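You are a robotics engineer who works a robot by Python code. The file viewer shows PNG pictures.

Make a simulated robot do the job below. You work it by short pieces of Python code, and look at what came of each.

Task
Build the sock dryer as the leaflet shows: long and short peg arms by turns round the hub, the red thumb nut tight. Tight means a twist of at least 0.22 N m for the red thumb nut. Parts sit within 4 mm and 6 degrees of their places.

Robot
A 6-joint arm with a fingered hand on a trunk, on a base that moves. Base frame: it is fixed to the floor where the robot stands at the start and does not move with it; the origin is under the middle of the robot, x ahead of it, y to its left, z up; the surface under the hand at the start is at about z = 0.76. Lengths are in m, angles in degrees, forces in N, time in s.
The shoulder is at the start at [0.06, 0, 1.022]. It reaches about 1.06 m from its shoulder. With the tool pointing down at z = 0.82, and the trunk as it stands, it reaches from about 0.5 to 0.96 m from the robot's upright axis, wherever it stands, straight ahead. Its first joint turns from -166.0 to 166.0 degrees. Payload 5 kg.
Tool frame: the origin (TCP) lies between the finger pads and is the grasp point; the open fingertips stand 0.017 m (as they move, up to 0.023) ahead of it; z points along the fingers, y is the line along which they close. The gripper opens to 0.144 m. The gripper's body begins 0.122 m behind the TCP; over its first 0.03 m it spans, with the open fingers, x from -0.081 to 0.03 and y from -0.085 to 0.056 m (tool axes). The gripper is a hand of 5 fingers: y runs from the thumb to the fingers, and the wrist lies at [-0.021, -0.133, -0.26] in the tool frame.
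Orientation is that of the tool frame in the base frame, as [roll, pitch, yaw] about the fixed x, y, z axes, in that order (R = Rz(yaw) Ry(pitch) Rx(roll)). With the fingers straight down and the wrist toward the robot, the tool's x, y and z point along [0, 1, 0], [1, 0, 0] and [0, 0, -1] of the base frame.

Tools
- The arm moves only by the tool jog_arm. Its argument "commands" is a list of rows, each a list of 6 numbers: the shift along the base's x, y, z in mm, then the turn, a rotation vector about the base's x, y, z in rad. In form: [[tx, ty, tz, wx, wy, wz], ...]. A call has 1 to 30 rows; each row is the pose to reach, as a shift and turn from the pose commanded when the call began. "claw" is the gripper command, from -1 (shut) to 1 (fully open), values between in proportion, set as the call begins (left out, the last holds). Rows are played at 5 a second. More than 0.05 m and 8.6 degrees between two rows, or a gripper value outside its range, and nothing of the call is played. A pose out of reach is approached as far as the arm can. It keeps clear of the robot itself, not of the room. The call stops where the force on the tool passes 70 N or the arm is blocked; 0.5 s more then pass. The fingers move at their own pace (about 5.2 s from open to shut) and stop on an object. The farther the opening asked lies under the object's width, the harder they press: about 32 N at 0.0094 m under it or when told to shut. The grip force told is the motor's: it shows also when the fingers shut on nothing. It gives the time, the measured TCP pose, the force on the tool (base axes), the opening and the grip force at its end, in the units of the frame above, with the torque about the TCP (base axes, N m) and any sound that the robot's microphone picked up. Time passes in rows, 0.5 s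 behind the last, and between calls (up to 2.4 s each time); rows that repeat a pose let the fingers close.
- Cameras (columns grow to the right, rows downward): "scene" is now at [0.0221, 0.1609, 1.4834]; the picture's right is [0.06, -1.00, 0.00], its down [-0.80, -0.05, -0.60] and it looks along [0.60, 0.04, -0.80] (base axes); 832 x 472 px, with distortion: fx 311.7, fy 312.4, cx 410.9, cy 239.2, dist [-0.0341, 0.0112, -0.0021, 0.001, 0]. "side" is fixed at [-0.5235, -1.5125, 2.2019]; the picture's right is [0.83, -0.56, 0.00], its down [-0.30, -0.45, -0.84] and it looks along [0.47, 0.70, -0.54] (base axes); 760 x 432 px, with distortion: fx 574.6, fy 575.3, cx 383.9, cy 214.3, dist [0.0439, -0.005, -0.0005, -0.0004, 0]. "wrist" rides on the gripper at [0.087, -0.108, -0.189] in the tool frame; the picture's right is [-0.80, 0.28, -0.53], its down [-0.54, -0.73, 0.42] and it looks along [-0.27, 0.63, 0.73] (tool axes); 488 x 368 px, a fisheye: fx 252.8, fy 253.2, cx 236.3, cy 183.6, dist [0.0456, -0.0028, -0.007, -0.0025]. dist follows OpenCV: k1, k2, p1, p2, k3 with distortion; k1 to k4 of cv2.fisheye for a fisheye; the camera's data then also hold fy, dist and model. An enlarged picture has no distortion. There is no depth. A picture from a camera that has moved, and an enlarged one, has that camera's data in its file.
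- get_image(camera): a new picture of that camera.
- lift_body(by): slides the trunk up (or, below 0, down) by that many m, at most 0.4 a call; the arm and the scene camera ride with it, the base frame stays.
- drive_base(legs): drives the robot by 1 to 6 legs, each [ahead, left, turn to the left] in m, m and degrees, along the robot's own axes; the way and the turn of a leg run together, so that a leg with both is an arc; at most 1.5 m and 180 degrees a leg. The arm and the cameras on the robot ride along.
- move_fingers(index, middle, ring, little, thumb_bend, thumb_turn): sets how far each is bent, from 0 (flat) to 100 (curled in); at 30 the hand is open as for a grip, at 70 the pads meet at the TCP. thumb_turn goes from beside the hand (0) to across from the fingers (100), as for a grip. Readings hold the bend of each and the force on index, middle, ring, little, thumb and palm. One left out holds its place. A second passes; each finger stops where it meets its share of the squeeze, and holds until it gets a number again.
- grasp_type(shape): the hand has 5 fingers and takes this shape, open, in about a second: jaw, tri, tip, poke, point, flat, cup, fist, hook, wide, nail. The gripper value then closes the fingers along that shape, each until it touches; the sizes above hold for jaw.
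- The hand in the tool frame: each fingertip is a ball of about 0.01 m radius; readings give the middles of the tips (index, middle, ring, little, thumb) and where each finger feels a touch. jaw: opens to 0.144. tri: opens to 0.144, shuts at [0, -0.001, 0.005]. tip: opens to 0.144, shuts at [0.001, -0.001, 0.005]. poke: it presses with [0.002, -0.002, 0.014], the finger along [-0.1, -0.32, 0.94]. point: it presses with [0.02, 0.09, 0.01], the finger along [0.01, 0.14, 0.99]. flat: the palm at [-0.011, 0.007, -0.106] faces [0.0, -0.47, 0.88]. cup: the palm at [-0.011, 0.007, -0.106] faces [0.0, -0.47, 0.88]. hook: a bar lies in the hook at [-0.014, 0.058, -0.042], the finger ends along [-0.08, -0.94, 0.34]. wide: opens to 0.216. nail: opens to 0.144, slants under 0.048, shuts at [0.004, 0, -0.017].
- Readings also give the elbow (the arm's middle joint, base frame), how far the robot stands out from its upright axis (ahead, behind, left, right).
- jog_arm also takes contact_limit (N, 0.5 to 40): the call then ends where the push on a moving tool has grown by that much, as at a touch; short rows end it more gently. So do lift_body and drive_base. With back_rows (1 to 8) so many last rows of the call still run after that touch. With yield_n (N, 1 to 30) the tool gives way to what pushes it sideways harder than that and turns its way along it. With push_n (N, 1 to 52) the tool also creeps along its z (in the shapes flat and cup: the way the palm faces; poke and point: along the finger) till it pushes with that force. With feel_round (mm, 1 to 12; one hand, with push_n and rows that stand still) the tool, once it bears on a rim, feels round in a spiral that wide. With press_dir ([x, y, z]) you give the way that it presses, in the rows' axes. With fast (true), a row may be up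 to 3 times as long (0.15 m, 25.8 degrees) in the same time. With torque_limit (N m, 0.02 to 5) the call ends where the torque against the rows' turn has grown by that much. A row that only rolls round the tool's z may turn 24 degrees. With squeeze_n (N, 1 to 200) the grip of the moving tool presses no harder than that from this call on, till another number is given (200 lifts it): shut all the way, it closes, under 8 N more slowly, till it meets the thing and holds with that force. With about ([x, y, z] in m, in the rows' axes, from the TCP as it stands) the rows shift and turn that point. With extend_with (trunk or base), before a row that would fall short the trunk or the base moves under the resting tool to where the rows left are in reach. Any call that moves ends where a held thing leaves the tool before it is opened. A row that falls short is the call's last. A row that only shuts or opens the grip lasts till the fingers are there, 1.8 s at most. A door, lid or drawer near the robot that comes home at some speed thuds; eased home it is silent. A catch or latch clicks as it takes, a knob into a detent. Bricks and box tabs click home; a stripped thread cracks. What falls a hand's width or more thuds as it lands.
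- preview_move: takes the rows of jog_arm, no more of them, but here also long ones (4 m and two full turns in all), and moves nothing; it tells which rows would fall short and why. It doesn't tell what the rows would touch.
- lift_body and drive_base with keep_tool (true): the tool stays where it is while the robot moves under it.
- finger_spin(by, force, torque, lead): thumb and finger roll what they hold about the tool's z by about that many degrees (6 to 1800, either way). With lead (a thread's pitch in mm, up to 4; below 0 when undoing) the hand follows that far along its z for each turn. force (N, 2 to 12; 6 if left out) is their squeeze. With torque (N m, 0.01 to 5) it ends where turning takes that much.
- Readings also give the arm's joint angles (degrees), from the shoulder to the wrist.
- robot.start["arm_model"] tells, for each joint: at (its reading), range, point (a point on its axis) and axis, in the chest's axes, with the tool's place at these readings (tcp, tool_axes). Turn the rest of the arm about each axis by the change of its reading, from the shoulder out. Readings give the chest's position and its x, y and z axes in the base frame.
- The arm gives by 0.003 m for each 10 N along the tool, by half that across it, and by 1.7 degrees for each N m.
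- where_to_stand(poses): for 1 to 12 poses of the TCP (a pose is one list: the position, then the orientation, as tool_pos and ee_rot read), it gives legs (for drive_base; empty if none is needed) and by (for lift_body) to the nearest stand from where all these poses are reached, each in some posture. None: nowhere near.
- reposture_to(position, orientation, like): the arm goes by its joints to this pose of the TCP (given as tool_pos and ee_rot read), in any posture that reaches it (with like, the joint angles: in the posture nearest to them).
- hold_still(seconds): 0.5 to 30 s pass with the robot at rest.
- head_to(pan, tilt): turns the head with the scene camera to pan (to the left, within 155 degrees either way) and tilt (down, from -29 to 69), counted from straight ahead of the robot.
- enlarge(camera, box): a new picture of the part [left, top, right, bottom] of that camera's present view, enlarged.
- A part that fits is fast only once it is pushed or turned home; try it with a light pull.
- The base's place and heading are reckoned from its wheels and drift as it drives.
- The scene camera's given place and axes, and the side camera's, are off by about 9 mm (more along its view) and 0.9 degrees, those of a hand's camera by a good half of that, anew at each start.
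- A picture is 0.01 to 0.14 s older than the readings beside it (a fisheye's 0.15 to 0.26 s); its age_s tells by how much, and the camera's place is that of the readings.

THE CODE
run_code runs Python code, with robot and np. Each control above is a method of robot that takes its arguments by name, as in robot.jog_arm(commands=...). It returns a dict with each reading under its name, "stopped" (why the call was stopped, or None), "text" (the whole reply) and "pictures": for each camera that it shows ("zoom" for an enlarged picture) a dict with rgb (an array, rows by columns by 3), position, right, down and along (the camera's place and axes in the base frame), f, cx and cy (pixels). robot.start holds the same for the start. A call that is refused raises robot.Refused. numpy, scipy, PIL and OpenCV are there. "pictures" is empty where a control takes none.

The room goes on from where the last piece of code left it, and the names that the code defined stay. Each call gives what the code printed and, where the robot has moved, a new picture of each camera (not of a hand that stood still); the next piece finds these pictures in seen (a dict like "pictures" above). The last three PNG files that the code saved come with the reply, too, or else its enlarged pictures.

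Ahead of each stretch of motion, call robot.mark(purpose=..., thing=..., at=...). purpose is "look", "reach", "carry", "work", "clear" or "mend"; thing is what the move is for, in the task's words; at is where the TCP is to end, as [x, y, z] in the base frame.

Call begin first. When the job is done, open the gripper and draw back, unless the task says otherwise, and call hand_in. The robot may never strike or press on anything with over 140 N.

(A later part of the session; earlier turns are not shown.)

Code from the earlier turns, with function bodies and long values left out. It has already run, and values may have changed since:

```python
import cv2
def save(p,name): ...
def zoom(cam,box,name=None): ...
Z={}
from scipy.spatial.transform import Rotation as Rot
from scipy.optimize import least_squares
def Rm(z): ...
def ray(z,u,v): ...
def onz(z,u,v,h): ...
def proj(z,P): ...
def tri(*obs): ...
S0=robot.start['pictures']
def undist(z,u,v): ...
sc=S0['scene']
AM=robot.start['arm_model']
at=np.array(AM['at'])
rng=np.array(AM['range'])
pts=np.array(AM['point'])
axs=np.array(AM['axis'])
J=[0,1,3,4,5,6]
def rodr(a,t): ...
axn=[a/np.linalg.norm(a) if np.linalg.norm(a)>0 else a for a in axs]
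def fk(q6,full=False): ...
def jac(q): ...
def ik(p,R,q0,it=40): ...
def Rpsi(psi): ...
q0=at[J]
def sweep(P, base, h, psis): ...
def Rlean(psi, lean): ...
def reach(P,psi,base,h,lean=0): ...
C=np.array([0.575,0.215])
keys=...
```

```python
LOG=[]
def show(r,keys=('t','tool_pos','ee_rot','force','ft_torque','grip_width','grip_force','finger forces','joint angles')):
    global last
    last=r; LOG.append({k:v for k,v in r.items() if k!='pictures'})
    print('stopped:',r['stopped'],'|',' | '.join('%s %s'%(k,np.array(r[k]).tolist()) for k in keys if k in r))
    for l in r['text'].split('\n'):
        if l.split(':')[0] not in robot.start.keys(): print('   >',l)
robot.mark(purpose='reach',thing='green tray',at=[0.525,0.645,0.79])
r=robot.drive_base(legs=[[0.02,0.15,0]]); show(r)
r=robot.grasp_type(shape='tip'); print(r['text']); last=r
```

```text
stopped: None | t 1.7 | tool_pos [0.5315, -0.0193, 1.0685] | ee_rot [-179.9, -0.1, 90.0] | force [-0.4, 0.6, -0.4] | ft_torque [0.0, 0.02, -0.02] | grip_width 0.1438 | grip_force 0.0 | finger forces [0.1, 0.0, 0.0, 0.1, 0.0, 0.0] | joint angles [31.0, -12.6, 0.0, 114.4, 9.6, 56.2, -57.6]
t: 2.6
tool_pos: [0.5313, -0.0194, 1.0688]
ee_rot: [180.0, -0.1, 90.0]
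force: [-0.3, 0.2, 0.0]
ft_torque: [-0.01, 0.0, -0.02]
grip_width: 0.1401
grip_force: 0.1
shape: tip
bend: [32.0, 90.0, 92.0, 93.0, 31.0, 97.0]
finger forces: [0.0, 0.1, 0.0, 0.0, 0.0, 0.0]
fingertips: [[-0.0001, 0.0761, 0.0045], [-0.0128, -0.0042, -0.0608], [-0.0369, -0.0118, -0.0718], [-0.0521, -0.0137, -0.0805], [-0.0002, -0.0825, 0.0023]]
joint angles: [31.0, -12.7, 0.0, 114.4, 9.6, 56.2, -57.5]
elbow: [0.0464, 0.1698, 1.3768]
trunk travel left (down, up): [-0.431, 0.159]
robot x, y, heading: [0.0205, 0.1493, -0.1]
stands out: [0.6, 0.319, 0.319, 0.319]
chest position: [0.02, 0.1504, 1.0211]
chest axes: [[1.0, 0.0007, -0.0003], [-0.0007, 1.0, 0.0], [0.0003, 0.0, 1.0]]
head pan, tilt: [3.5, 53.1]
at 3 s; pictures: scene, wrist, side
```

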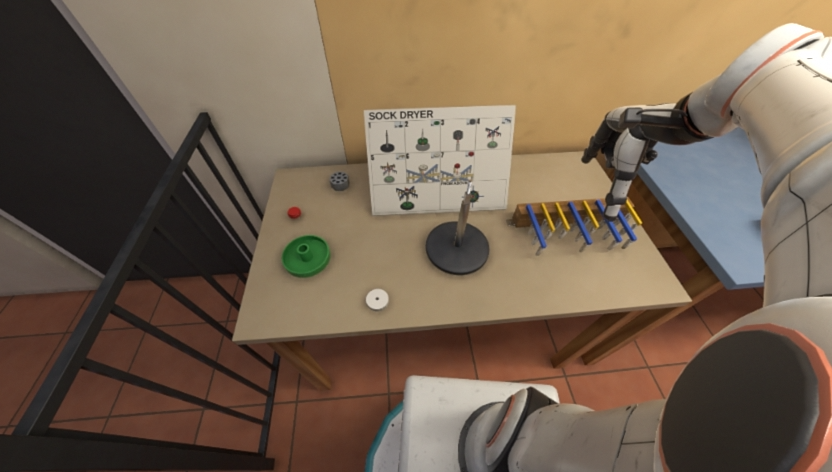

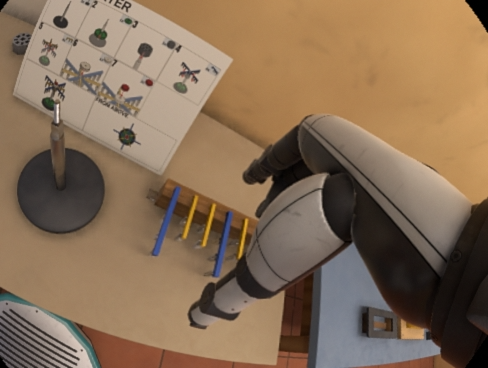

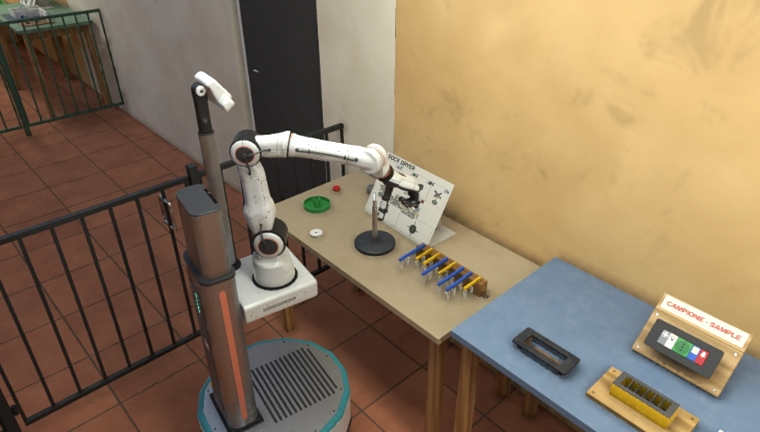

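```python
V={}
def shot(name,cam,box,fn=None):
    z=dict(zoom(cam,box,fn)); z['cam']=cam; z['t']=last['t']; z['tp']=np.array(last['tool_pos']); z['tR']=Rot.from_euler('xyz',last['ee_rot'],degrees=True).as_matrix(); z['tips']=np.array(last['fingertips']); z['chest']=np.array(last['chest position']); z['name']=name; V[name]=z; return z
shot('c1_leaf','scene',[358,100,522,220],'a.png')
shot('w1_leaf','wrist',[10,0,238,180],'b.png')
shot('s1_leaf','side',[360,150,460,250],'c.png')
shot('c1_rack','scene',[502,190,650,265]);shot('w1_rack','wrist',[140,170,262,290]);shot('s1_rack','side',[390,235,500,305])
shot('c1_hub','scene',[325,168,355,195]);shot('w1_hub','wrist',[5,28,35,58])
shot('c1_tray','scene',[276,230,336,282]);shot('s1_tray','side',[298,192,336,218])
shot('c1_cap','scene',[360,284,396,314]);shot('s1_cap','side',[304,225,328,241])
shot('c1_nut','scene',[280,201,308,225]);shot('s1_nut','side',[326,182,346,196])
shot('c1_top','scene',[452,178,484,212]);shot('w1_top','wrist',[35,95,80,145]);shot('s1_top','side',[364,188,386,212])
shot('c1_stand','scene',[415,178,500,280]);shot('w1_stand','wrist',[5,95,115,240]);shot('s1_stand','side',[345,188,405,260])
shot('c1_hand','scene',[570,105,670,225]);shot('w1_hand','wrist',[170,130,320,340]);shot('s1_hand','side',[370,170,430,228])
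shot('c1_fl','scene',[218,325,258,355]);shot('c1_fr','scene',[670,288,710,318]);shot('c1_bl','scene',[258,155,298,185]);shot('s1_fr','side',[425,325,465,355])
print({k:v for k,v in V['c1_leaf'].items() if k!='rgb'});print({k:v for k,v in V['w1_leaf'].items() if k!='rgb'});print({k:v for k,v in V['s1_leaf'].items() if k!='rgb'})
```

```text
{'position': array([0.0419, 0.3112, 1.4834]), 'right': array([ 0.0625, -0.998 ,  0.    ]), 'down': array([-0.7985, -0.05  , -0.5999]), 'along': array([ 0.5987,  0.0375, -0.8001]), 'f': 1224.8, 'cx': 300.9, 'cy': 548.9, 'age_s': 0.027, 'cam': 'scene', 't': 2.6, 'tp': array([ 0.5313, -0.0194,  1.0688]), 'tR': array([[ 0.    ,  1.    ,  0.    ],
       [ 1.    , -0.    ,  0.0017],
       [ 0.0017,  0.    , -1.    ]]), 'tips': array([[-0.0001,  0.0761,  0.0045],
       [-0.0128, -0.0042, -0.0608],
       [-0.0369, -0.0118, -0.0718],
       [-0.0521, -0.0137, -0.0805],
       [-0.0002, -0.0825,  0.0023]]), 'chest': array([0.02  , 0.1504, 1.0211]), 'name': 'c1_leaf'}
{'position': array([0.424 , 0.0688, 1.2563]), 'right': array([ 0.2819, -0.7969,  0.5342]), 'down': array([-0.7271, -0.5407, -0.423 ]), 'along': array([ 0.626 , -0.2692, -0.7319]), 'f': 306.1, 'cx': 485.4, 'cy': 442.7, 'age_s': 0.186, 'cam': 'wrist', 't': 2.6, 'tp': array([ 0.5313, -0.0194,  1.0688]), 'tR': array([[ 0.    ,  1.    ,  0.    ],
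       [ 1.    , -0.    ,  0.0017],
       [ 0.0017,  0.    , -1.    ]]), 'tips': array([[-0.0001,  0.0761,  0.0045],
       [-0.0128, -0.0042, -0.0608],
       [-0.0369, -0.0118, -0.0718],
       [-0.0521, -0.0137, -0.0805],
       [-0.0002, -0.0825,  0.0023]]), 'chest': array([0.02  , 0.1504, 1.0211]), 'name': 'w1_leaf'}
{'position': array([-0.5235, -1.5125,  2.2019]), 'right': array([ 0.8313, -0.5558,  0.    ]), 'down': array([-0.2985, -0.4465, -0.8435]), 'along': array([ 0.4688,  0.7012, -0.5371]), 'f': 2498.5, 'cx': 266.5, 'cy': 279.1, 'age_s': 0.096, 'cam': 'side', 't': 2.6, 'tp': array([ 0.5313, -0.0194,  1.0688]), 'tR': array([[ 0.    ,  1.    ,  0.    ],
       [ 1.    , -0.    ,  0.0017],
       [ 0.0017,  0.    , -1.    ]]), 'tips': array([[-0.0001,  0.0761,  0.0045],
       [-0.0128, -0.0042, -0.0608],
       [-0.0369, -0.0118, -0.0718],
       [-0.0521, -0.0137, -0.0805],
       [-0.0002, -0.0825,  0.0023]]), 'chest': array([0.02  , 0.1504, 1.0211]), 'name': 's1_leaf'}
at 3 s; pictures: a.png, b.png, c.png
```

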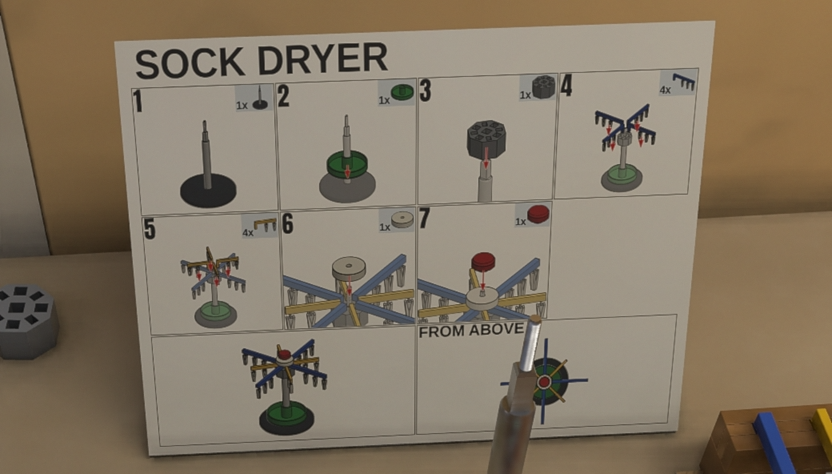

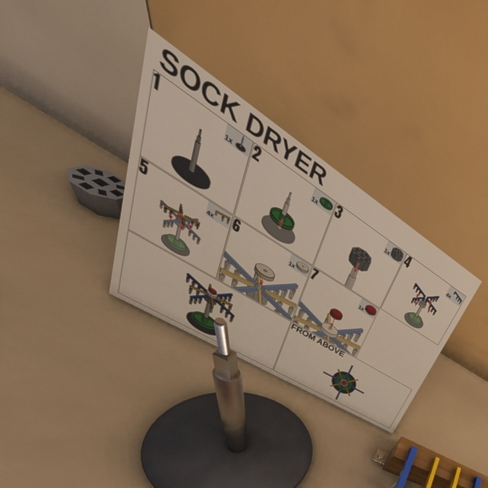

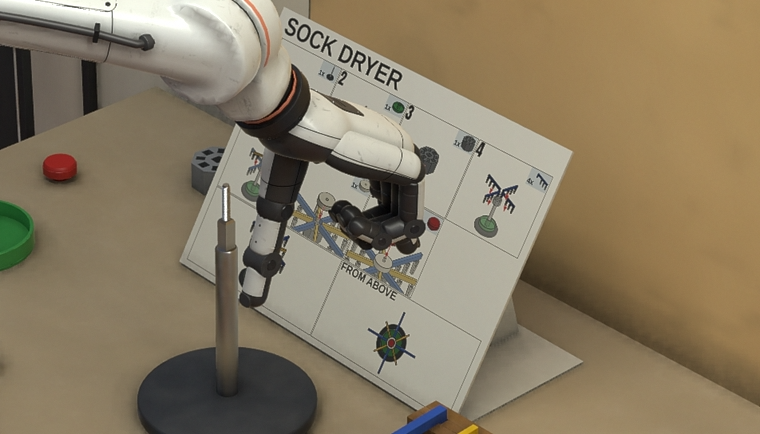

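```python
def Kof(z): return np.array([[z['f'],0,z['cx']],[0,z['f'],z['cy']],[0,0,1.]])
def gray(z): return cv2.cvtColor(np.ascontiguousarray(z['rgb']),cv2.COLOR_RGB2GRAY).astype(np.float32)
LW,LH=1290,930
Hc=cv2.getPerspectiveTransform(np.float32([[0,0],[LW,0],[LW,LH],[0,LH]]),np.float32([[115,41],[715,21],[678,431],[149,455]]))
acc=np.zeros((LH,LW),np.float32);wt=np.zeros((LH,LW),np.float32)
for i,b in enumerate([[358,100,445,163],[435,100,522,163],[358,157,445,220],[435,157,522,220]]):
    z=shot('c1_leaf%d'%i,'scene',b);H=Kof(z)@np.linalg.inv(Kof(V['c1_leaf']))@Hc;z['H0']=H
    g=cv2.warpPerspective(gray(z),H,(LW,LH),flags=cv2.INTER_CUBIC|cv2.WARP_INVERSE_MAP);m=cv2.erode(cv2.warpPerspective(np.ones(z['rgb'].shape[:2],np.float32),H,(LW,LH),flags=cv2.INTER_NEAREST|cv2.WARP_INVERSE_MAP),np.ones((9,9)))
    acc+=g*m;wt+=m
REF=acc/np.maximum(wt,1e-6)
mask=np.full((LH,LW),255,np.uint8);mask[580:,800:1000]=0;mask[:42]=0;mask[-42:]=0;mask[:,:42]=0;mask[:,-42:]=0
CP=cv2.goodFeaturesToTrack(cv2.GaussianBlur(REF,(0,0),2),60,0.01,70,mask=mask,blockSize=15)[:,0].round().astype(int)
def leafmatch(z,H,srch=25,iters=2,thr=0.8):
    g=gray(z);hw=36
    for it in range(iters):
        pad=80;T=np.array([[1,0,-pad],[0,1,-pad],[0,0,1.]])
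        w=cv2.warpPerspective(g,H@T,(LW+2*pad,LH+2*pad),flags=cv2.INTER_CUBIC|cv2.WARP_INVERSE_MAP)
        ids=[];uv=[]
        for i,(x,y) in enumerate(CP):
            c=cv2.perspectiveTransform(np.array([[[x,y],[x-hw,y-hw],[x+hw,y-hw],[x+hw,y+hw],[x-hw,y+hw]]],float),H)[0]
            if (H@[x,y,1])[2]<=0 or c.min()<2 or c[:,0].max()>g.shape[1]-2 or c[:,1].max()>g.shape[0]-2: continue
            scl=2*hw/np.sqrt(cv2.contourArea(np.float32(c[1:])))
            t=cv2.GaussianBlur(REF,(0,0),max(0.5,0.5*scl))[y-hw:y+hw+1,x-hw:x+hw+1]
            s=w[y+pad-hw-srch:y+pad+hw+srch+1,x+pad-hw-srch:x+pad+hw+srch+1]
            m=cv2.matchTemplate(s,t,cv2.TM_CCOEFF_NORMED);_,mx,_,(a,b)=cv2.minMaxLoc(m)
            if mx<thr or min(a,b)==0 or max(a,b)==2*srch: continue
            da=0.5*(m[b,a-1]-m[b,a+1])/(m[b,a-1]-2*mx+m[b,a+1]);db=0.5*(m[b-1,a]-m[b+1,a])/(m[b-1,a]-2*mx+m[b+1,a])
            ids.append(i);uv.append(cv2.perspectiveTransform(np.array([[[x+a+da-srch,y+b+db-srch]]],float),H)[0,0])
        if len(ids)<6: return {}
        uv=np.array(uv);H2,inl=cv2.findHomography(CP[ids].astype(float),uv,cv2.RANSAC,1.5 if it<iters-1 else 0.7)
        if H2 is None: return {}
        H=H2*np.sign((H2@[*CP[ids[0]],1])[2]);srch=8
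    inl=inl[:,0]>0
    res=cv2.perspectiveTransform(CP[ids].astype(float)[None],H)[0]-uv
    print(z['name'],'matches',inl.sum(),'rms',np.sqrt((res[inl]**2).mean()).round(3))
    return {'L%d'%i:p for i,p,k in zip(ids,uv,inl) if k}
OBS={}
OBS['c1_leaf']=leafmatch(V['c1_leaf'],Hc)
for i in range(4): OBS['c1_leaf%d'%i]=leafmatch(V['c1_leaf%d'%i],V['c1_leaf%d'%i]['H0'])
sq=np.float32([[0,0],[LW,0],[LW,LH],[0,LH]])
OBS['w1_leaf']=leafmatch(V['w1_leaf'],cv2.getPerspectiveTransform(sq,np.float32([[150,28],[481,282],[399,432],[110,291]])))
OBS['s1_leaf']=leafmatch(V['s1_leaf'],cv2.getPerspectiveTransform(sq,np.float32([[282,8],[571,152],[457,428],[180,260]])))
# pixel-centre convention
d=[]
for i in range(4):
    z=V['c1_leaf%d'%i];H=Kof(V['c1_leaf'])@np.linalg.inv(Kof(z))
    for k,p in OBS[z['name']].items():
        if k in OBS['c1_leaf']: d.append((H@[*p,1])[:2]-OBS['c1_leaf'][k])
print(np.mean(d,0),np.std(d,0),V['c1_leaf0']['f'])
im=cv2.cvtColor(REF.clip(0,255).astype(np.uint8),cv2.COLOR_GRAY2RGB)
for x,y in CP: cv2.circle(im,(int(x),int(y)),4,(255,0,0),-1)
save(im,'a.png');save(V['c1_rack'],'b.png');save(V['w1_rack'],'c.png')
```

```text
c1_leaf matches 60 rms 0.065
c1_leaf0 matches 21 rms 0.015
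c1_leaf1 matches 17 rms 0.021
c1_leaf2 matches 19 rms 0.011
c1_leaf3 matches 10 rms 0.01
w1_leaf matches 59 rms 0.045
s1_leaf matches 28 rms 0.092
[0.1618 0.2304] [0.0636 0.1204] 2324.2
at 3 s; pictures: a.png, b.png, c.png
```

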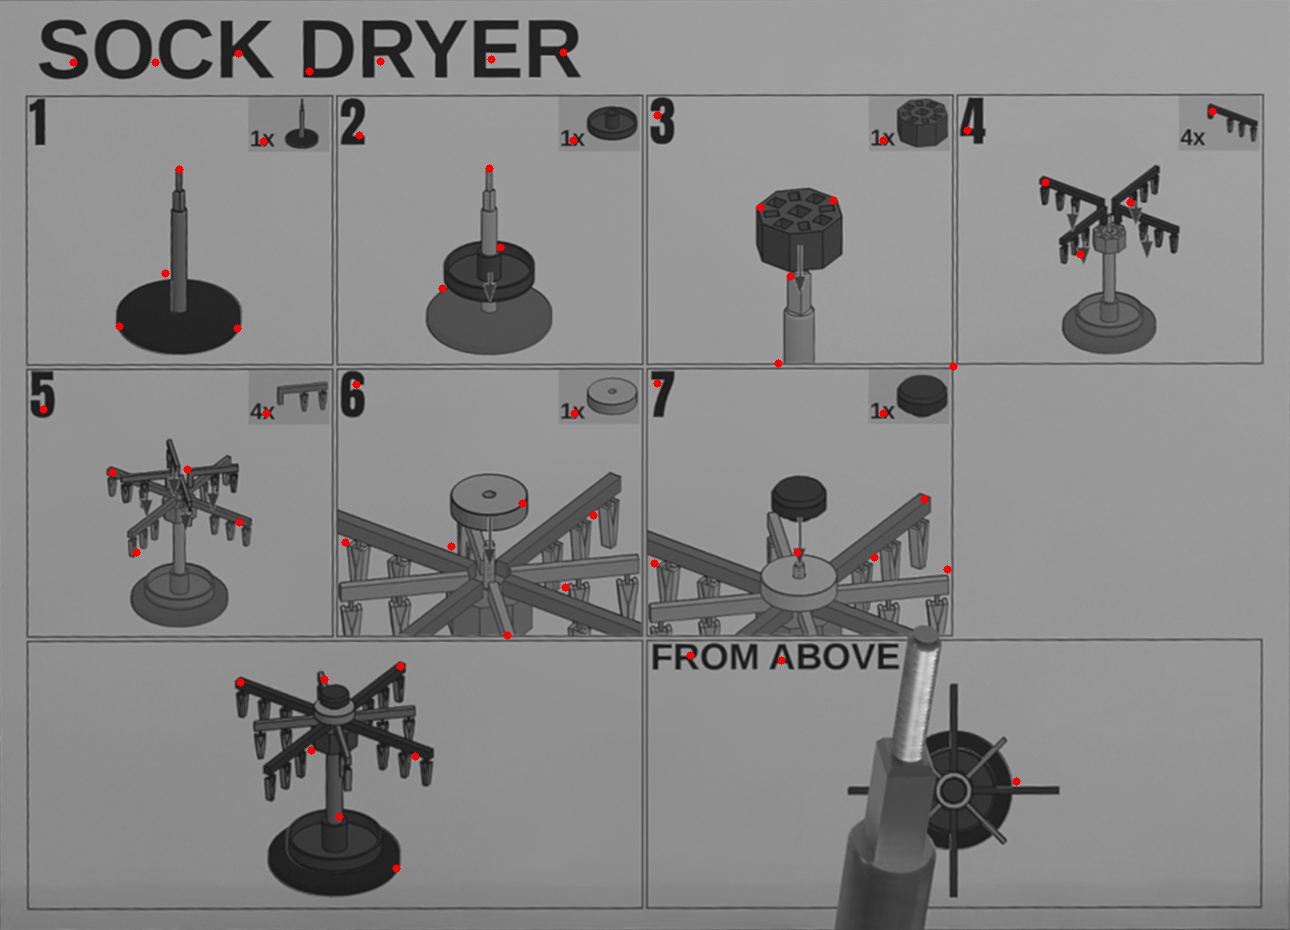

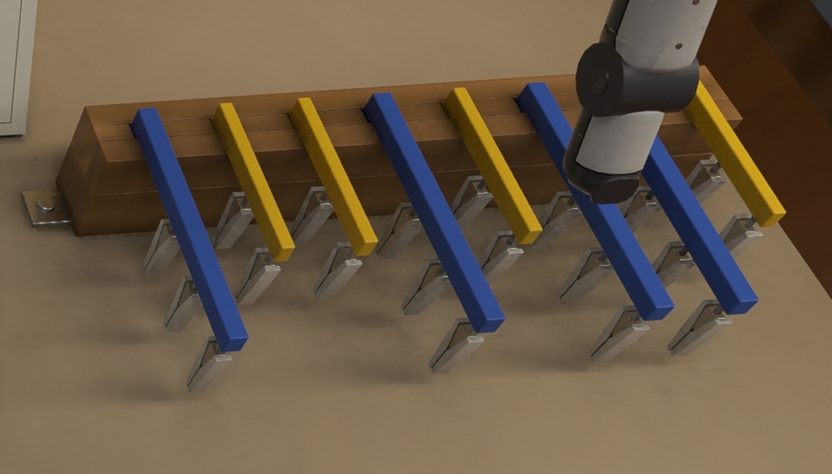

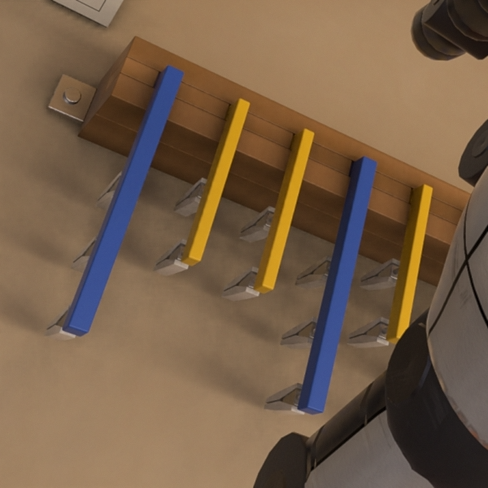

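```python
CAL={'scene':np.zeros(6),'side':np.zeros(6),'wrist':np.zeros(6)}
def campose(z,cal=None):
    c=(CAL if cal is None else cal)[z['cam']]
    if 'R0' not in z: z['R0']=Rm(z)
    R=z['R0']; return np.array(z['position'])+R@c[:3], R@Rot.from_rotvec(c[3:]).as_matrix()
def proj(z,P,cal=None):
    o,R=campose(z,cal);q=(np.array(P,float)-o)@R
    return np.stack([z['cx']-.5+z['f']*q[...,0]/q[...,2],z['cy']-.5+z['f']*q[...,1]/q[...,2]],-1)
def ray(z,u,v):
    o,R=campose(z);d=R@np.array([(u+.5-z['cx'])/z['f'],(v+.5-z['cy'])/z['f'],1.]);return o,d/np.linalg.norm(d)
def drawtips(z,im=None,which=(0,4)):
    im=z['rgb'].copy() if im is None else im
    o,R=campose(z)
    for i in which:
        P=z['tp']+z['tR']@z['tips'][i];d=(P-o)/np.linalg.norm(P-o);a=np.cross(d,[0,0,1]);a/=np.linalg.norm(a);b=np.cross(d,a)
        t=np.linspace(0,2*np.pi,40);pl(im,proj(z,P+0.01*(np.outer(np.cos(t),a)+np.outer(np.sin(t),b))),(0,255,255))
    return im
def pl(im,uv,col=(255,0,255),closed=False):
    cv2.polylines(im,[(np.clip(np.array(uv),-5000,5000)*16).round().astype(np.int32)],closed,col,1,cv2.LINE_AA,4)
def row(ims):
    ims=[i['rgb'] if isinstance(i,dict) else i for i in ims];h=max(i.shape[0] for i in ims)
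    return np.hstack([np.pad(i,((0,h-i.shape[0]),(0,0),(0,0))) for i in ims])
def col(ims):
    ims=[i['rgb'] if isinstance(i,dict) else i for i in ims];w=max(i.shape[1] for i in ims)
    return np.vstack([np.pad(i,((0,500-i.shape[0] if i.shape[0]<=500 else 0),(0,w-i.shape[1]),(0,0))) for i in ims])
save(col([drawtips(V[k]) for k in ['c1_hand','w1_hand','s1_hand']]),'a.png')
save(col([V[k] for k in ['c1_top','w1_top','c1_tray']]),'b.png')
save(col([V[k] for k in ['c1_cap','c1_nut','c1_hub']]),'c.png')
```

```text
at 3 s; pictures: a.png, b.png, c.png
```

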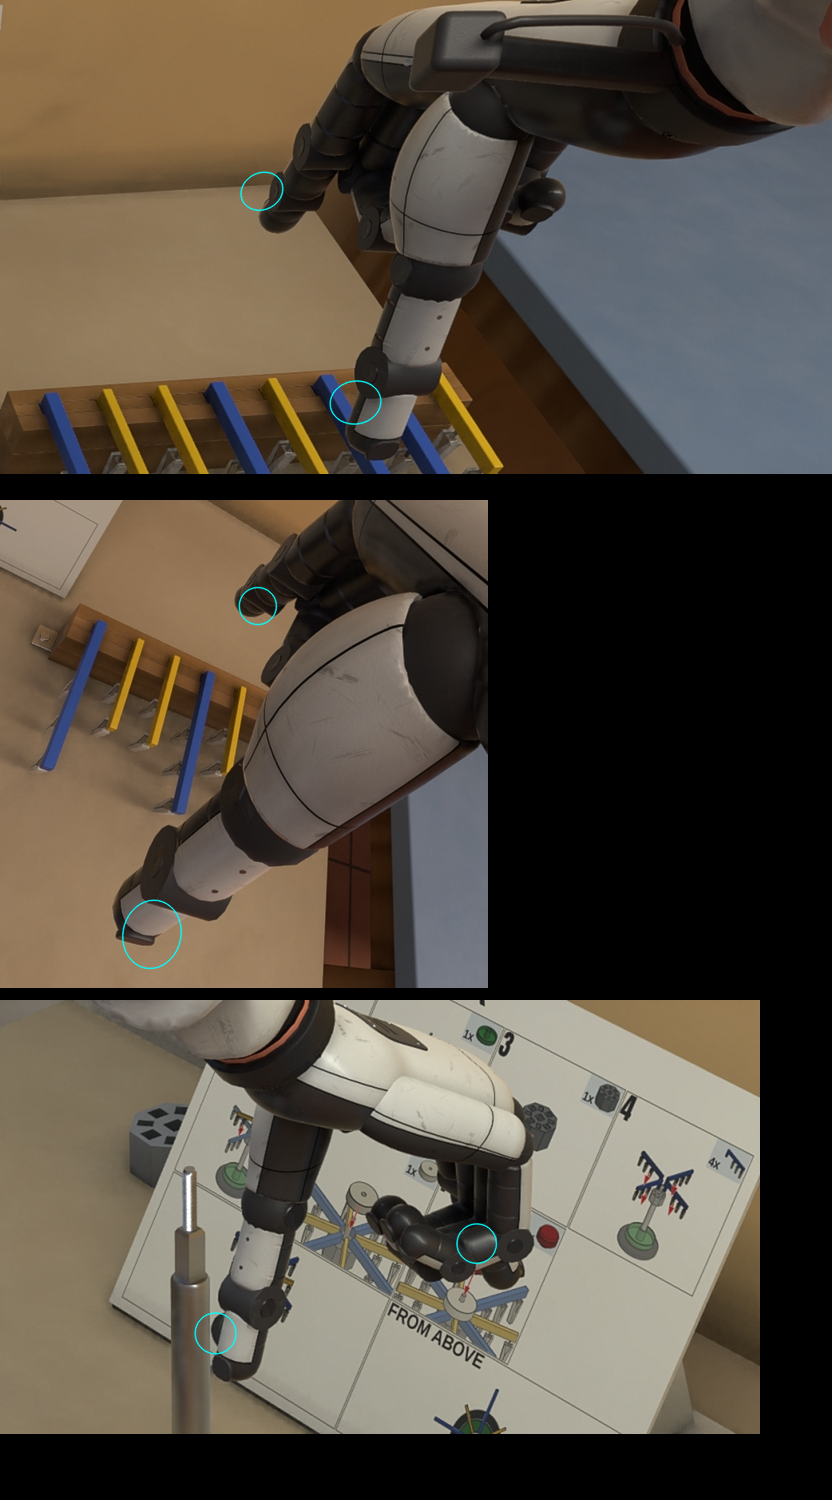

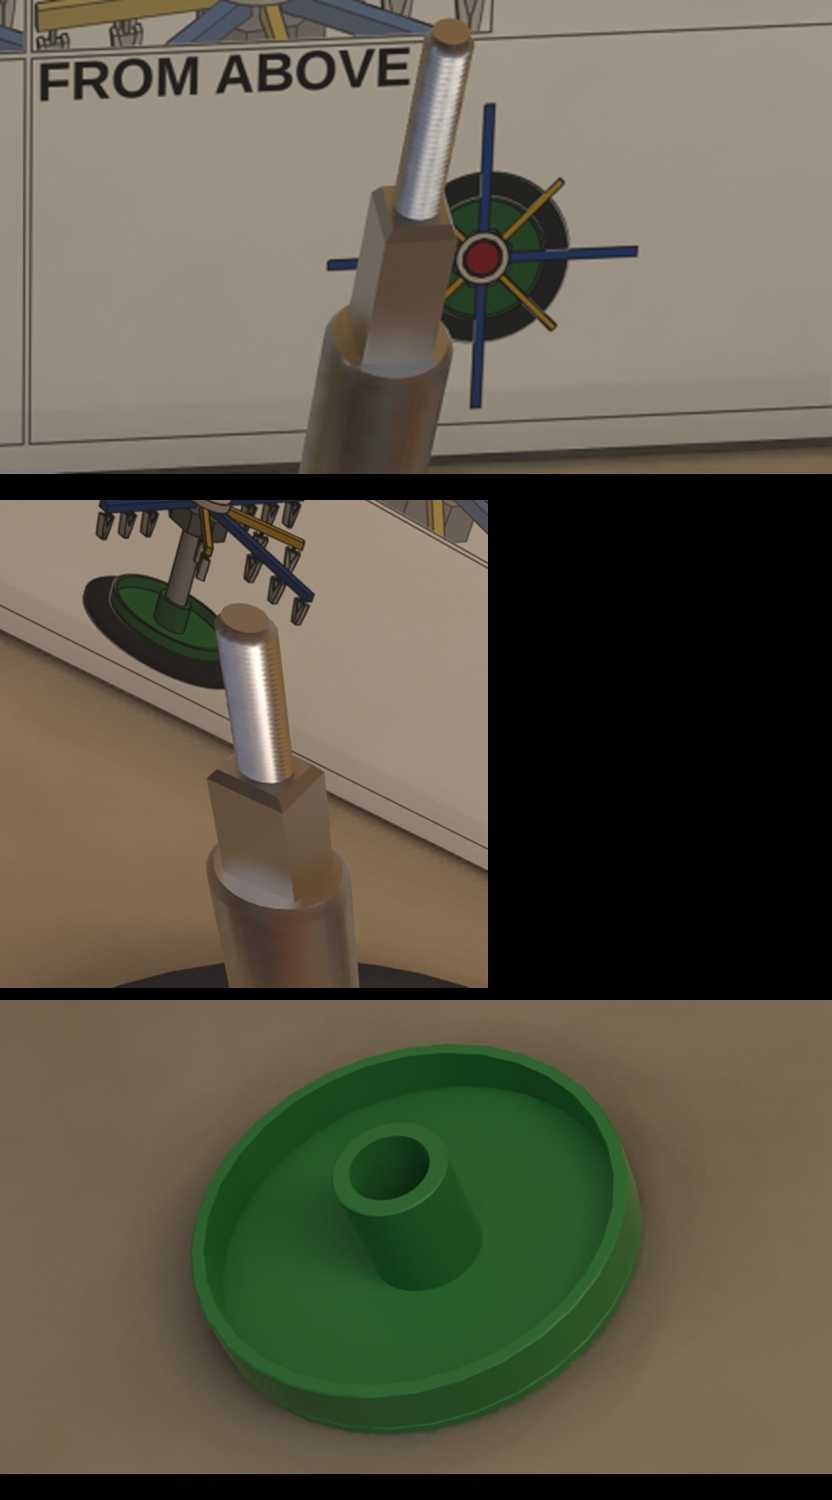

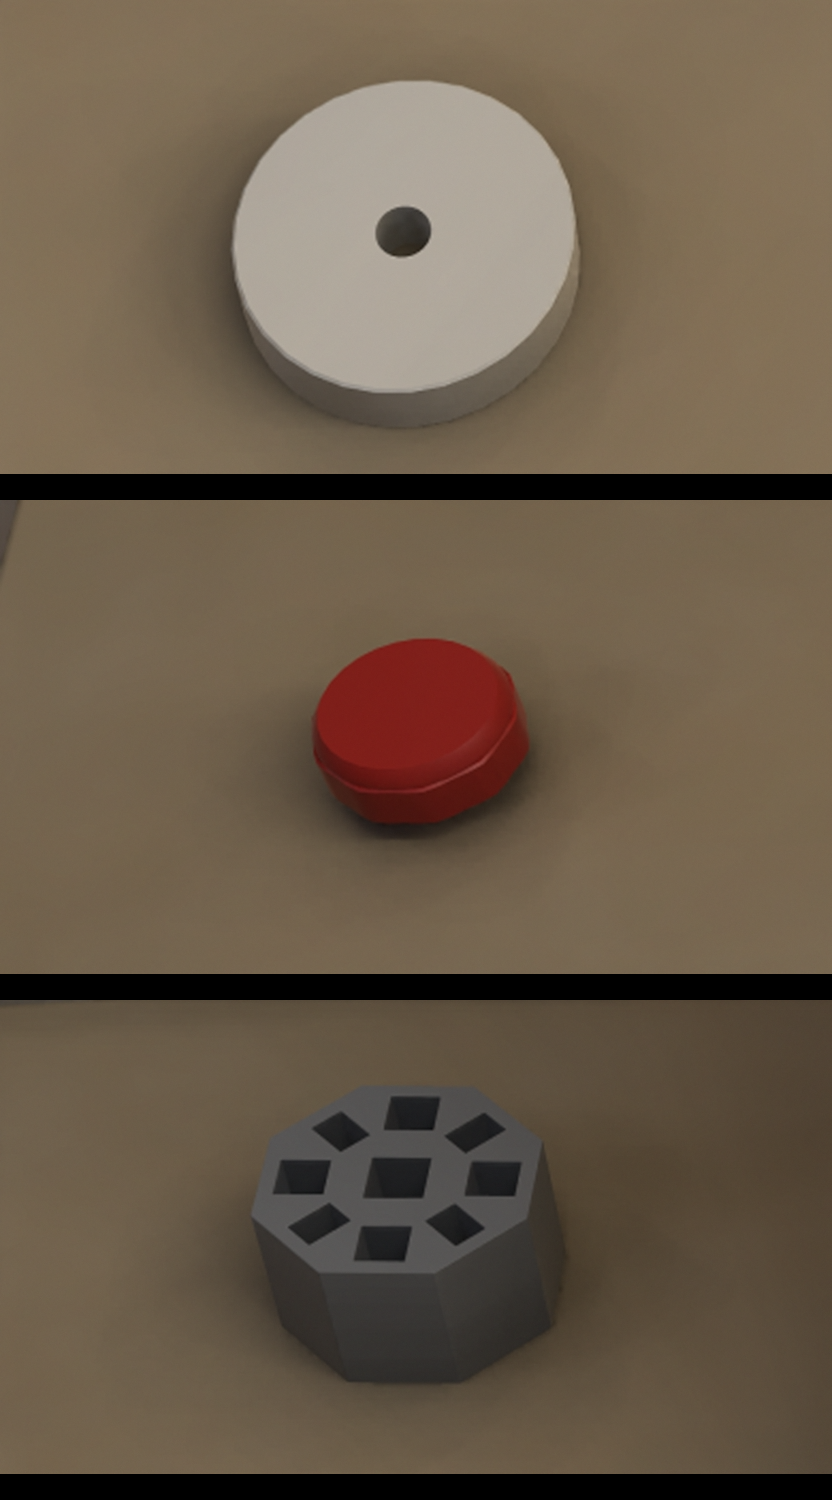

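```python
def addobs(pt,**kw):
    for k,v in kw.items(): OBS.setdefault(k,{})[pt]=np.array(v,float)
addobs('top',c1_top=(451,35),w1_top=(244,118),s1_top=(373,99))
addobs('cap',c1_cap=(403,231),s1_cap=(382,205))
addobs('nut',c1_nut=(408,204),s1_nut=(385,185))
addobs('tray',c1_tray=(390,168),s1_tray=(372,110))
addobs('rackBL',c1_rack=(86,106),w1_rack=(135,36),s1_rack=(243,46))
addobs('rackBR',c1_rack=(704,66),s1_rack=(644,283))
TIPOBS=[('c1_hand',4,(372,437)),('c1_hand',0,(277,215)),('w1_hand',4,(140,412)),('w1_hand',0,(252,99)),('s1_hand',4,(236,360))]
PTS={};PLANE=np.array([0.70,-0.13,0.5]);DT={}
def BA(verbose=True,tipw=1/0.003):
    global PLANE,LP
    names=sorted({p for o in OBS.values() for p in o if p[0]!='L'})
    for n in names:
        if n not in PTS: PTS[n]=tri(*[(V[k],*o[n]) for k,o in OBS.items() if n in o])[0]
    ts=sorted({V[k]['t'] for k,o in OBS.items() if V[k]['cam']=='wrist' and len(o)})
    x0=np.r_[CAL['scene'],CAL['side'],CAL['wrist'],PLANE,np.ravel([PTS[n] for n in names]),np.zeros(6*len(ts))]
    zr=V['c1_leaf'];uv=np.array([OBS['c1_leaf']['L%d'%i] for i in range(len(CP))])
    dr=np.c_[(uv[:,0]+.5-zr['cx'])/zr['f'],(uv[:,1]+.5-zr['cy'])/zr['f'],np.ones(len(uv))]
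    n0=21+3*len(names)
    def unpack(x):
        cal=dict(scene=x[:6],side=x[6:12],wrist=x[12:18]);o,R=campose(zr,cal);d=dr@R.T
        n=np.array([1,-x[19],-x[20]]);L=o+d*((n@(np.array([x[18],0.25,0.75])-o))/(d@n))[:,None]
        P={'L%d'%i:L[i] for i in range(len(L))};P.update({nm:x[21+3*i:24+3*i] for i,nm in enumerate(names)})
        return cal,P,L,{t:x[n0+6*i:n0+6*i+6] for i,t in enumerate(ts)}
    def res(x,rep=False):
        cal,P,L,dt=unpack(x);out=[]
        for k,o in OBS.items():
            if k.startswith('c1_leaf') or not o: continue
            z=V[k];c=dict(cal)
            if z['cam']=='wrist': c['wrist']=cal['wrist']+dt[z['t']]
            e=proj(z,np.array([P[n] for n in o]),c)-np.array(list(o.values()))
            s=np.array([0.3 if n[0]=='L' else 1.0 for n in o])[:,None]
            if rep: print(k,len(o),np.sqrt((e**2).mean()).round(2),end='; ')
            out.append((e/s).ravel())
        for k,i,p in TIPOBS:
            z=V[k];Pt=z['tp']+z['tR']@z['tips'][i];e=(proj(z,Pt,cal)-p)/z['f']*np.linalg.norm(Pt-z['position']);out.append(e*tipw)
            if rep: print(k,i,(e*1000).round(1),end='; ')
        sg=np.array([.007,.007,.012,.012,.012,.012])
        out+=[x[:6]/sg,x[6:12]/sg/1.3,x[12:18]/sg/0.6]+[d/np.array([.0002]*3+[.0004]*3) for d in dt.values()]
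        return np.concatenate(out)
    s=least_squares(res,x0,x_scale=0.01,loss='soft_l1',f_scale=2)
    cal,P,LP,dt=unpack(s.x);CAL.update(cal);PLANE=s.x[18:21];PTS.update({n:P[n] for n in names});DT.update(dt)
    sd=np.sqrt(np.diag(np.linalg.inv(s.jac.T@s.jac)))
    if verbose:
        res(s.x,True);print()
        for i,c in enumerate(['scene','side','wrist']): print(c,(CAL[c][:3]*1000).round(1),np.degrees(CAL[c][3:]).round(2),'sd',(sd[6*i:6*i+3]*1000).round(1),np.degrees(sd[6*i+3:6*i+6]).round(2))
        for i,n in enumerate(names): print(n,PTS[n],(sd[21+3*i:24+3*i]*1000).round(1))
        print('plane',PLANE,{t:(d*1000).round(2).tolist() for t,d in dt.items()})
BA()
```

```text
w1_leaf 59 0.05; s1_leaf 28 0.09; c1_top 1 0.37; w1_top 1 0.34; s1_top 1 0.29; c1_cap 1 0.36; s1_cap 1 0.64; c1_nut 1 0.13; s1_nut 1 0.2; c1_tray 1 0.2; s1_tray 1 0.2; c1_rack 2 0.32; w1_rack 1 0.51; s1_rack 2 0.24; c1_hand 4 [ 1.2 -2.1]; c1_hand 0 [0.8 0.5]; w1_hand 4 [ 0.4 -0.9]; w1_hand 0 [-1.5  1.5]; s1_hand 4 [-1.3 -1.2]; 
scene [ -3.3 -12.7   5. ] [ 0.08 -0.17 -0.24] sd [3.4 3.8 4.2] [0.25 0.22 0.28]
side [-5.8  1.4  5.8] [ 0.37 -0.09 -0.16] sd [ 7.5  7.4 13.9] [0.2  0.2  0.31]
wrist [ 4.5  2.5 -9.2] [ 0.03 -0.12 -0.51] sd [1.5 1.6 2.6] [0.25 0.23 0.25]
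cap [0.3982 0.4235 0.7733] [2.7 3.4 3.9]
nut [0.6673 0.7164 0.7815] [4.  5.1 4.6]
rackBL [0.7039 0.046  0.8204] [2.8 2.  3.3]
rackBR [ 0.7568 -0.2928  0.8203] [3.3 3.  3.6]
top [0.5766 0.2193 1.0173] [2.3 2.  2.5]
tray [0.5156 0.6375 0.8043] [3.4 4.5 4.3]
plane [ 0.7014 -0.1315  0.5859] {2.6: [0.01, 0.0, -0.01, 0.0, -0.0, -0.02]}
at 3 s; pictures: none, as the robot has not moved
```

```python
from scipy.ndimage import map_coordinates
def seg(a,b,n=12,m=0.08):
    a=np.array(a,float);b=np.array(b,float);t=np.linspace(m,1-m,n)[:,None];return np.c_[a+(b-a)*t,np.tile((b-a)/np.linalg.norm(b-a),(n,1))]
def circ(c,r,a0=0,a1=360,n=40,R=np.eye(3)):
    t=np.radians(np.linspace(a0,a1,n,endpoint=False)+0.5*(a1-a0)/n);u=np.c_[np.cos(t),np.sin(t),0*t]@R.T;v=np.c_[-np.sin(t),np.cos(t),0*t]@R.T
    return np.c_[np.array(c)+r*u,v]
def azim(z,c,R=np.eye(3)):
    d=R.T@(campose(z)[0]-np.array(c));return np.degrees(np.arctan2(d[1],d[0]))
def sil(z,c,r,h0,h1,n=12,R=np.eye(3)):
    a=np.radians(azim(z,c,R));d=R.T@(campose(z)[0]-np.array(c));b=np.arccos(min(0.999,r/np.hypot(d[0],d[1])))
    return np.vstack([seg(c+R@[r*np.cos(a+s*b),r*np.sin(a+s*b),h0],c+R@[r*np.cos(a+s*b),r*np.sin(a+s*b),h1],n) for s in (1,-1)])
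def edgefit(model,x0,views,free=None,radii=(10,5,3,2),thr=1.5,prior=None,out='a.png',scale=None,quiet=False,crop=True):
    x=np.array(x0,float);free=list(range(len(x))) if free is None else list(free)
    for z in views:
        if 'sm' not in z: z['sm']=cv2.GaussianBlur(z['rgb'].astype(np.float32),(0,0),1.0)
    for rad in radii:
        M=[]
        for z in views:
            S=model(x,z);p=proj(z,S[:,:3]);t=proj(z,S[:,:3]+1e-4*S[:,3:6])-p;t/=np.linalg.norm(t,axis=1)[:,None]+1e-12;n=np.c_[-t[:,1],t[:,0]]
            s=np.arange(-rad-1,rad+1.01,0.5)
            pr=0
            for o in (-1.5,0,1.5):
                q=p[:,None]+o*t[:,None]+s[None,:,None]*n[:,None]
                pr=pr+np.stack([map_coordinates(z['sm'][...,c],[q[...,1],q[...,0]],order=1,mode='nearest') for c in range(3)],-1)/3
            g=np.linalg.norm(pr[:,2:]-pr[:,:-2],axis=-1);ss=s[1:-1]
            lm=np.zeros_like(g,bool);lm[:,1:-1]=(g[:,1:-1]>=g[:,2:])&(g[:,1:-1]>g[:,:-2])
            k=np.argmax(np.sqrt(g)*lm*np.exp(-0.5*(ss/rad)**2),1);i=np.arange(len(k));ok=lm[i,k]&(g[i,k]>thr)&(p[:,0]>3)&(p[:,1]>3)&(p[:,0]<z['rgb'].shape[1]-4)&(p[:,1]<z['rgb'].shape[0]-4)
            if S.shape[1]>6: ok&=S[:,6]>0
            k=np.clip(k,1,len(ss)-2);den=g[i,k-1]-2*g[i,k]+g[i,k+1];d=ss[k]+0.25*(g[i,k-1]-g[i,k+1])/np.where(den==0,-1,den)
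            M.append((z,ok,p+d[:,None]*n,n))
        def res(y):
            xx=x.copy();xx[free]=y
            r=[(((proj(z,model(xx,z)[:,:3])-e)*n).sum(1))[ok] for z,ok,e,n in M]
            if prior is not None: r.append((xx-np.array(x0))[free]/np.array(prior)[free])
            return np.concatenate(r)
        sol=least_squares(res,x[free],loss='cauchy',f_scale=max(0.5,rad/5),x_scale='jac');x[free]=sol.x
    r=res(x[free])
    try: sd=np.sqrt(np.diag(np.linalg.inv(sol.jac.T@sol.jac)))*0.7
    except Exception: sd=None
    if not quiet: print('fit',x,'n',[int(m[1].sum()) for m in M],'med',np.median(np.abs(r)).round(2),'sd*1e3',None if sd is None else (sd*1000).round(2))
    if out:
        ims=[]
        for z,ok,e,n in M:
            im=z['rgb'].copy();S=model(x,z);pp=proj(z,S[:,:3])
            vis=S[:,6]>0 if S.shape[1]>6 else np.ones(len(S),bool)
            for p_,o in zip(pp[vis],ok[vis]):
                if np.abs(p_).max()<3000: cv2.circle(im,tuple(int(v) for v in (p_*16).round()),14,(0,255,255) if o else (255,0,255),-1,cv2.LINE_AA,4)
            if crop and im.shape[1]>560:
                c=int(np.clip(np.median(pp[:,0]),280,im.shape[1]-280));im=im[:,c-280:c+280]
            ims.append(im)
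        save(row(ims),out)
    return x
def m_tray(x,z):
    c=x[:3];R=Rot.from_rotvec([x[3],x[4],0]).as_matrix();ri,ro,Ri,Ro,hr,hb,hf=x[5:12];a=azim(z,c,R);e=R[:,2]
    return np.vstack([circ(c,ri,R=R),circ(c,ro,R=R),circ(c-e*hr,Ri,R=R,n=60),circ(c-e*hr,Ro,R=R,n=60),circ(c-e*hb,Ro,a-70,a+70,24,R=R),circ(c-e*hf,ro,a-70,a+70,14,R=R),sil(z,c,ro,-hf,0,8,R=R)])
xt=edgefit(m_tray,[*PTS['tray'],0,0,.011,.0158,.056,.060,.023,.045,.041],[V['c1_tray'],V['s1_tray']],radii=(8,8,5,3,2))
def m_post(x,z):
    c=x[:3];yaw,rs,w,h1,h2,rp,h3=x[3:10];a=azim(z,c);o=campose(z)[0]
    E=[circ(c,x[10],n=20),sil(z,c,rs,-h1+0.008,-0.003,14),sil(z,c,rp,-h2-0.04,-h2-0.005,14),circ(c-[0,0,h3],rp,a-70,a+70,12)]
    cs=[c+w*np.sqrt(2)*np.array([np.cos(yaw+np.pi/4+k*np.pi/2),np.sin(yaw+np.pi/4+k*np.pi/2),0]) for k in range(4)]
    E=[np.c_[e,np.ones(len(e))] for e in E]
    vis=[np.cos(yaw+k*np.pi/2-np.radians(a))>0.03 for k in range(4)]
    for k in range(4):
        e=seg(cs[k]-[0,0,h1],cs[k]-[0,0,h2]);E.append(np.c_[e,np.full(len(e),vis[k] or vis[(k+1)%4])])
        for h in (h1,h2):
            e=seg(cs[k-1]-[0,0,h],cs[k]-[0,0,h],8);E.append(np.c_[e,np.full(len(e),vis[k])])
    return np.vstack(E)
xp=edgefit(m_post,[*PTS['top'],np.radians(5),.004,.006,.041,.070,.010,.072,.003],[V['c1_top'],V['w1_top'],V['s1_top']],radii=(14,10,5,3,2),out='b.png');print(np.degrees(xp[3]))
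def m_base(x,z):
    c=x[:3];a=azim(z,c);return np.vstack([circ(c,x[3],a+100,a+260,40),circ(c-[0,0,x[4]],x[3],a-80,a+80,40),circ(c,0.01,a-70,a+70,10)])
xb=edgefit(m_base,[*PTS['top'][:2],0.774,.083,.013],[V['c1_stand'],V['w1_stand'],V['s1_stand']],radii=(14,10,5,3,2),out='c.png')
```

```text
fit [ 0.5155  0.6378  0.8042 -0.0003  0.0021  0.0117  0.0168  0.0554  0.0607  0.0228  0.0451  0.041 ] n [183, 193] med 0.54 sd*1e3 [0.08 0.08 0.09 1.34 1.72 0.07 0.05 0.14 0.06 0.08 0.19 0.12]
fit [0.5766 0.2193 1.0179 0.1553 0.004  0.006  0.0405 0.069  0.011  0.0676 0.0029] n [144, 144, 144] med 0.26 sd*1e3 [0.02 0.02 0.06 3.14 0.02 0.01 0.09 0.09 0.02 0.1  0.04]
8.897336497413404
fit [0.5759 0.2188 0.7749 0.0891 0.0145] n [81, 85, 85] med 0.15 sd*1e3 [0.09 0.07 0.18 0.08 0.28]
at 3 s; pictures: a.png, b.png, c.png
```

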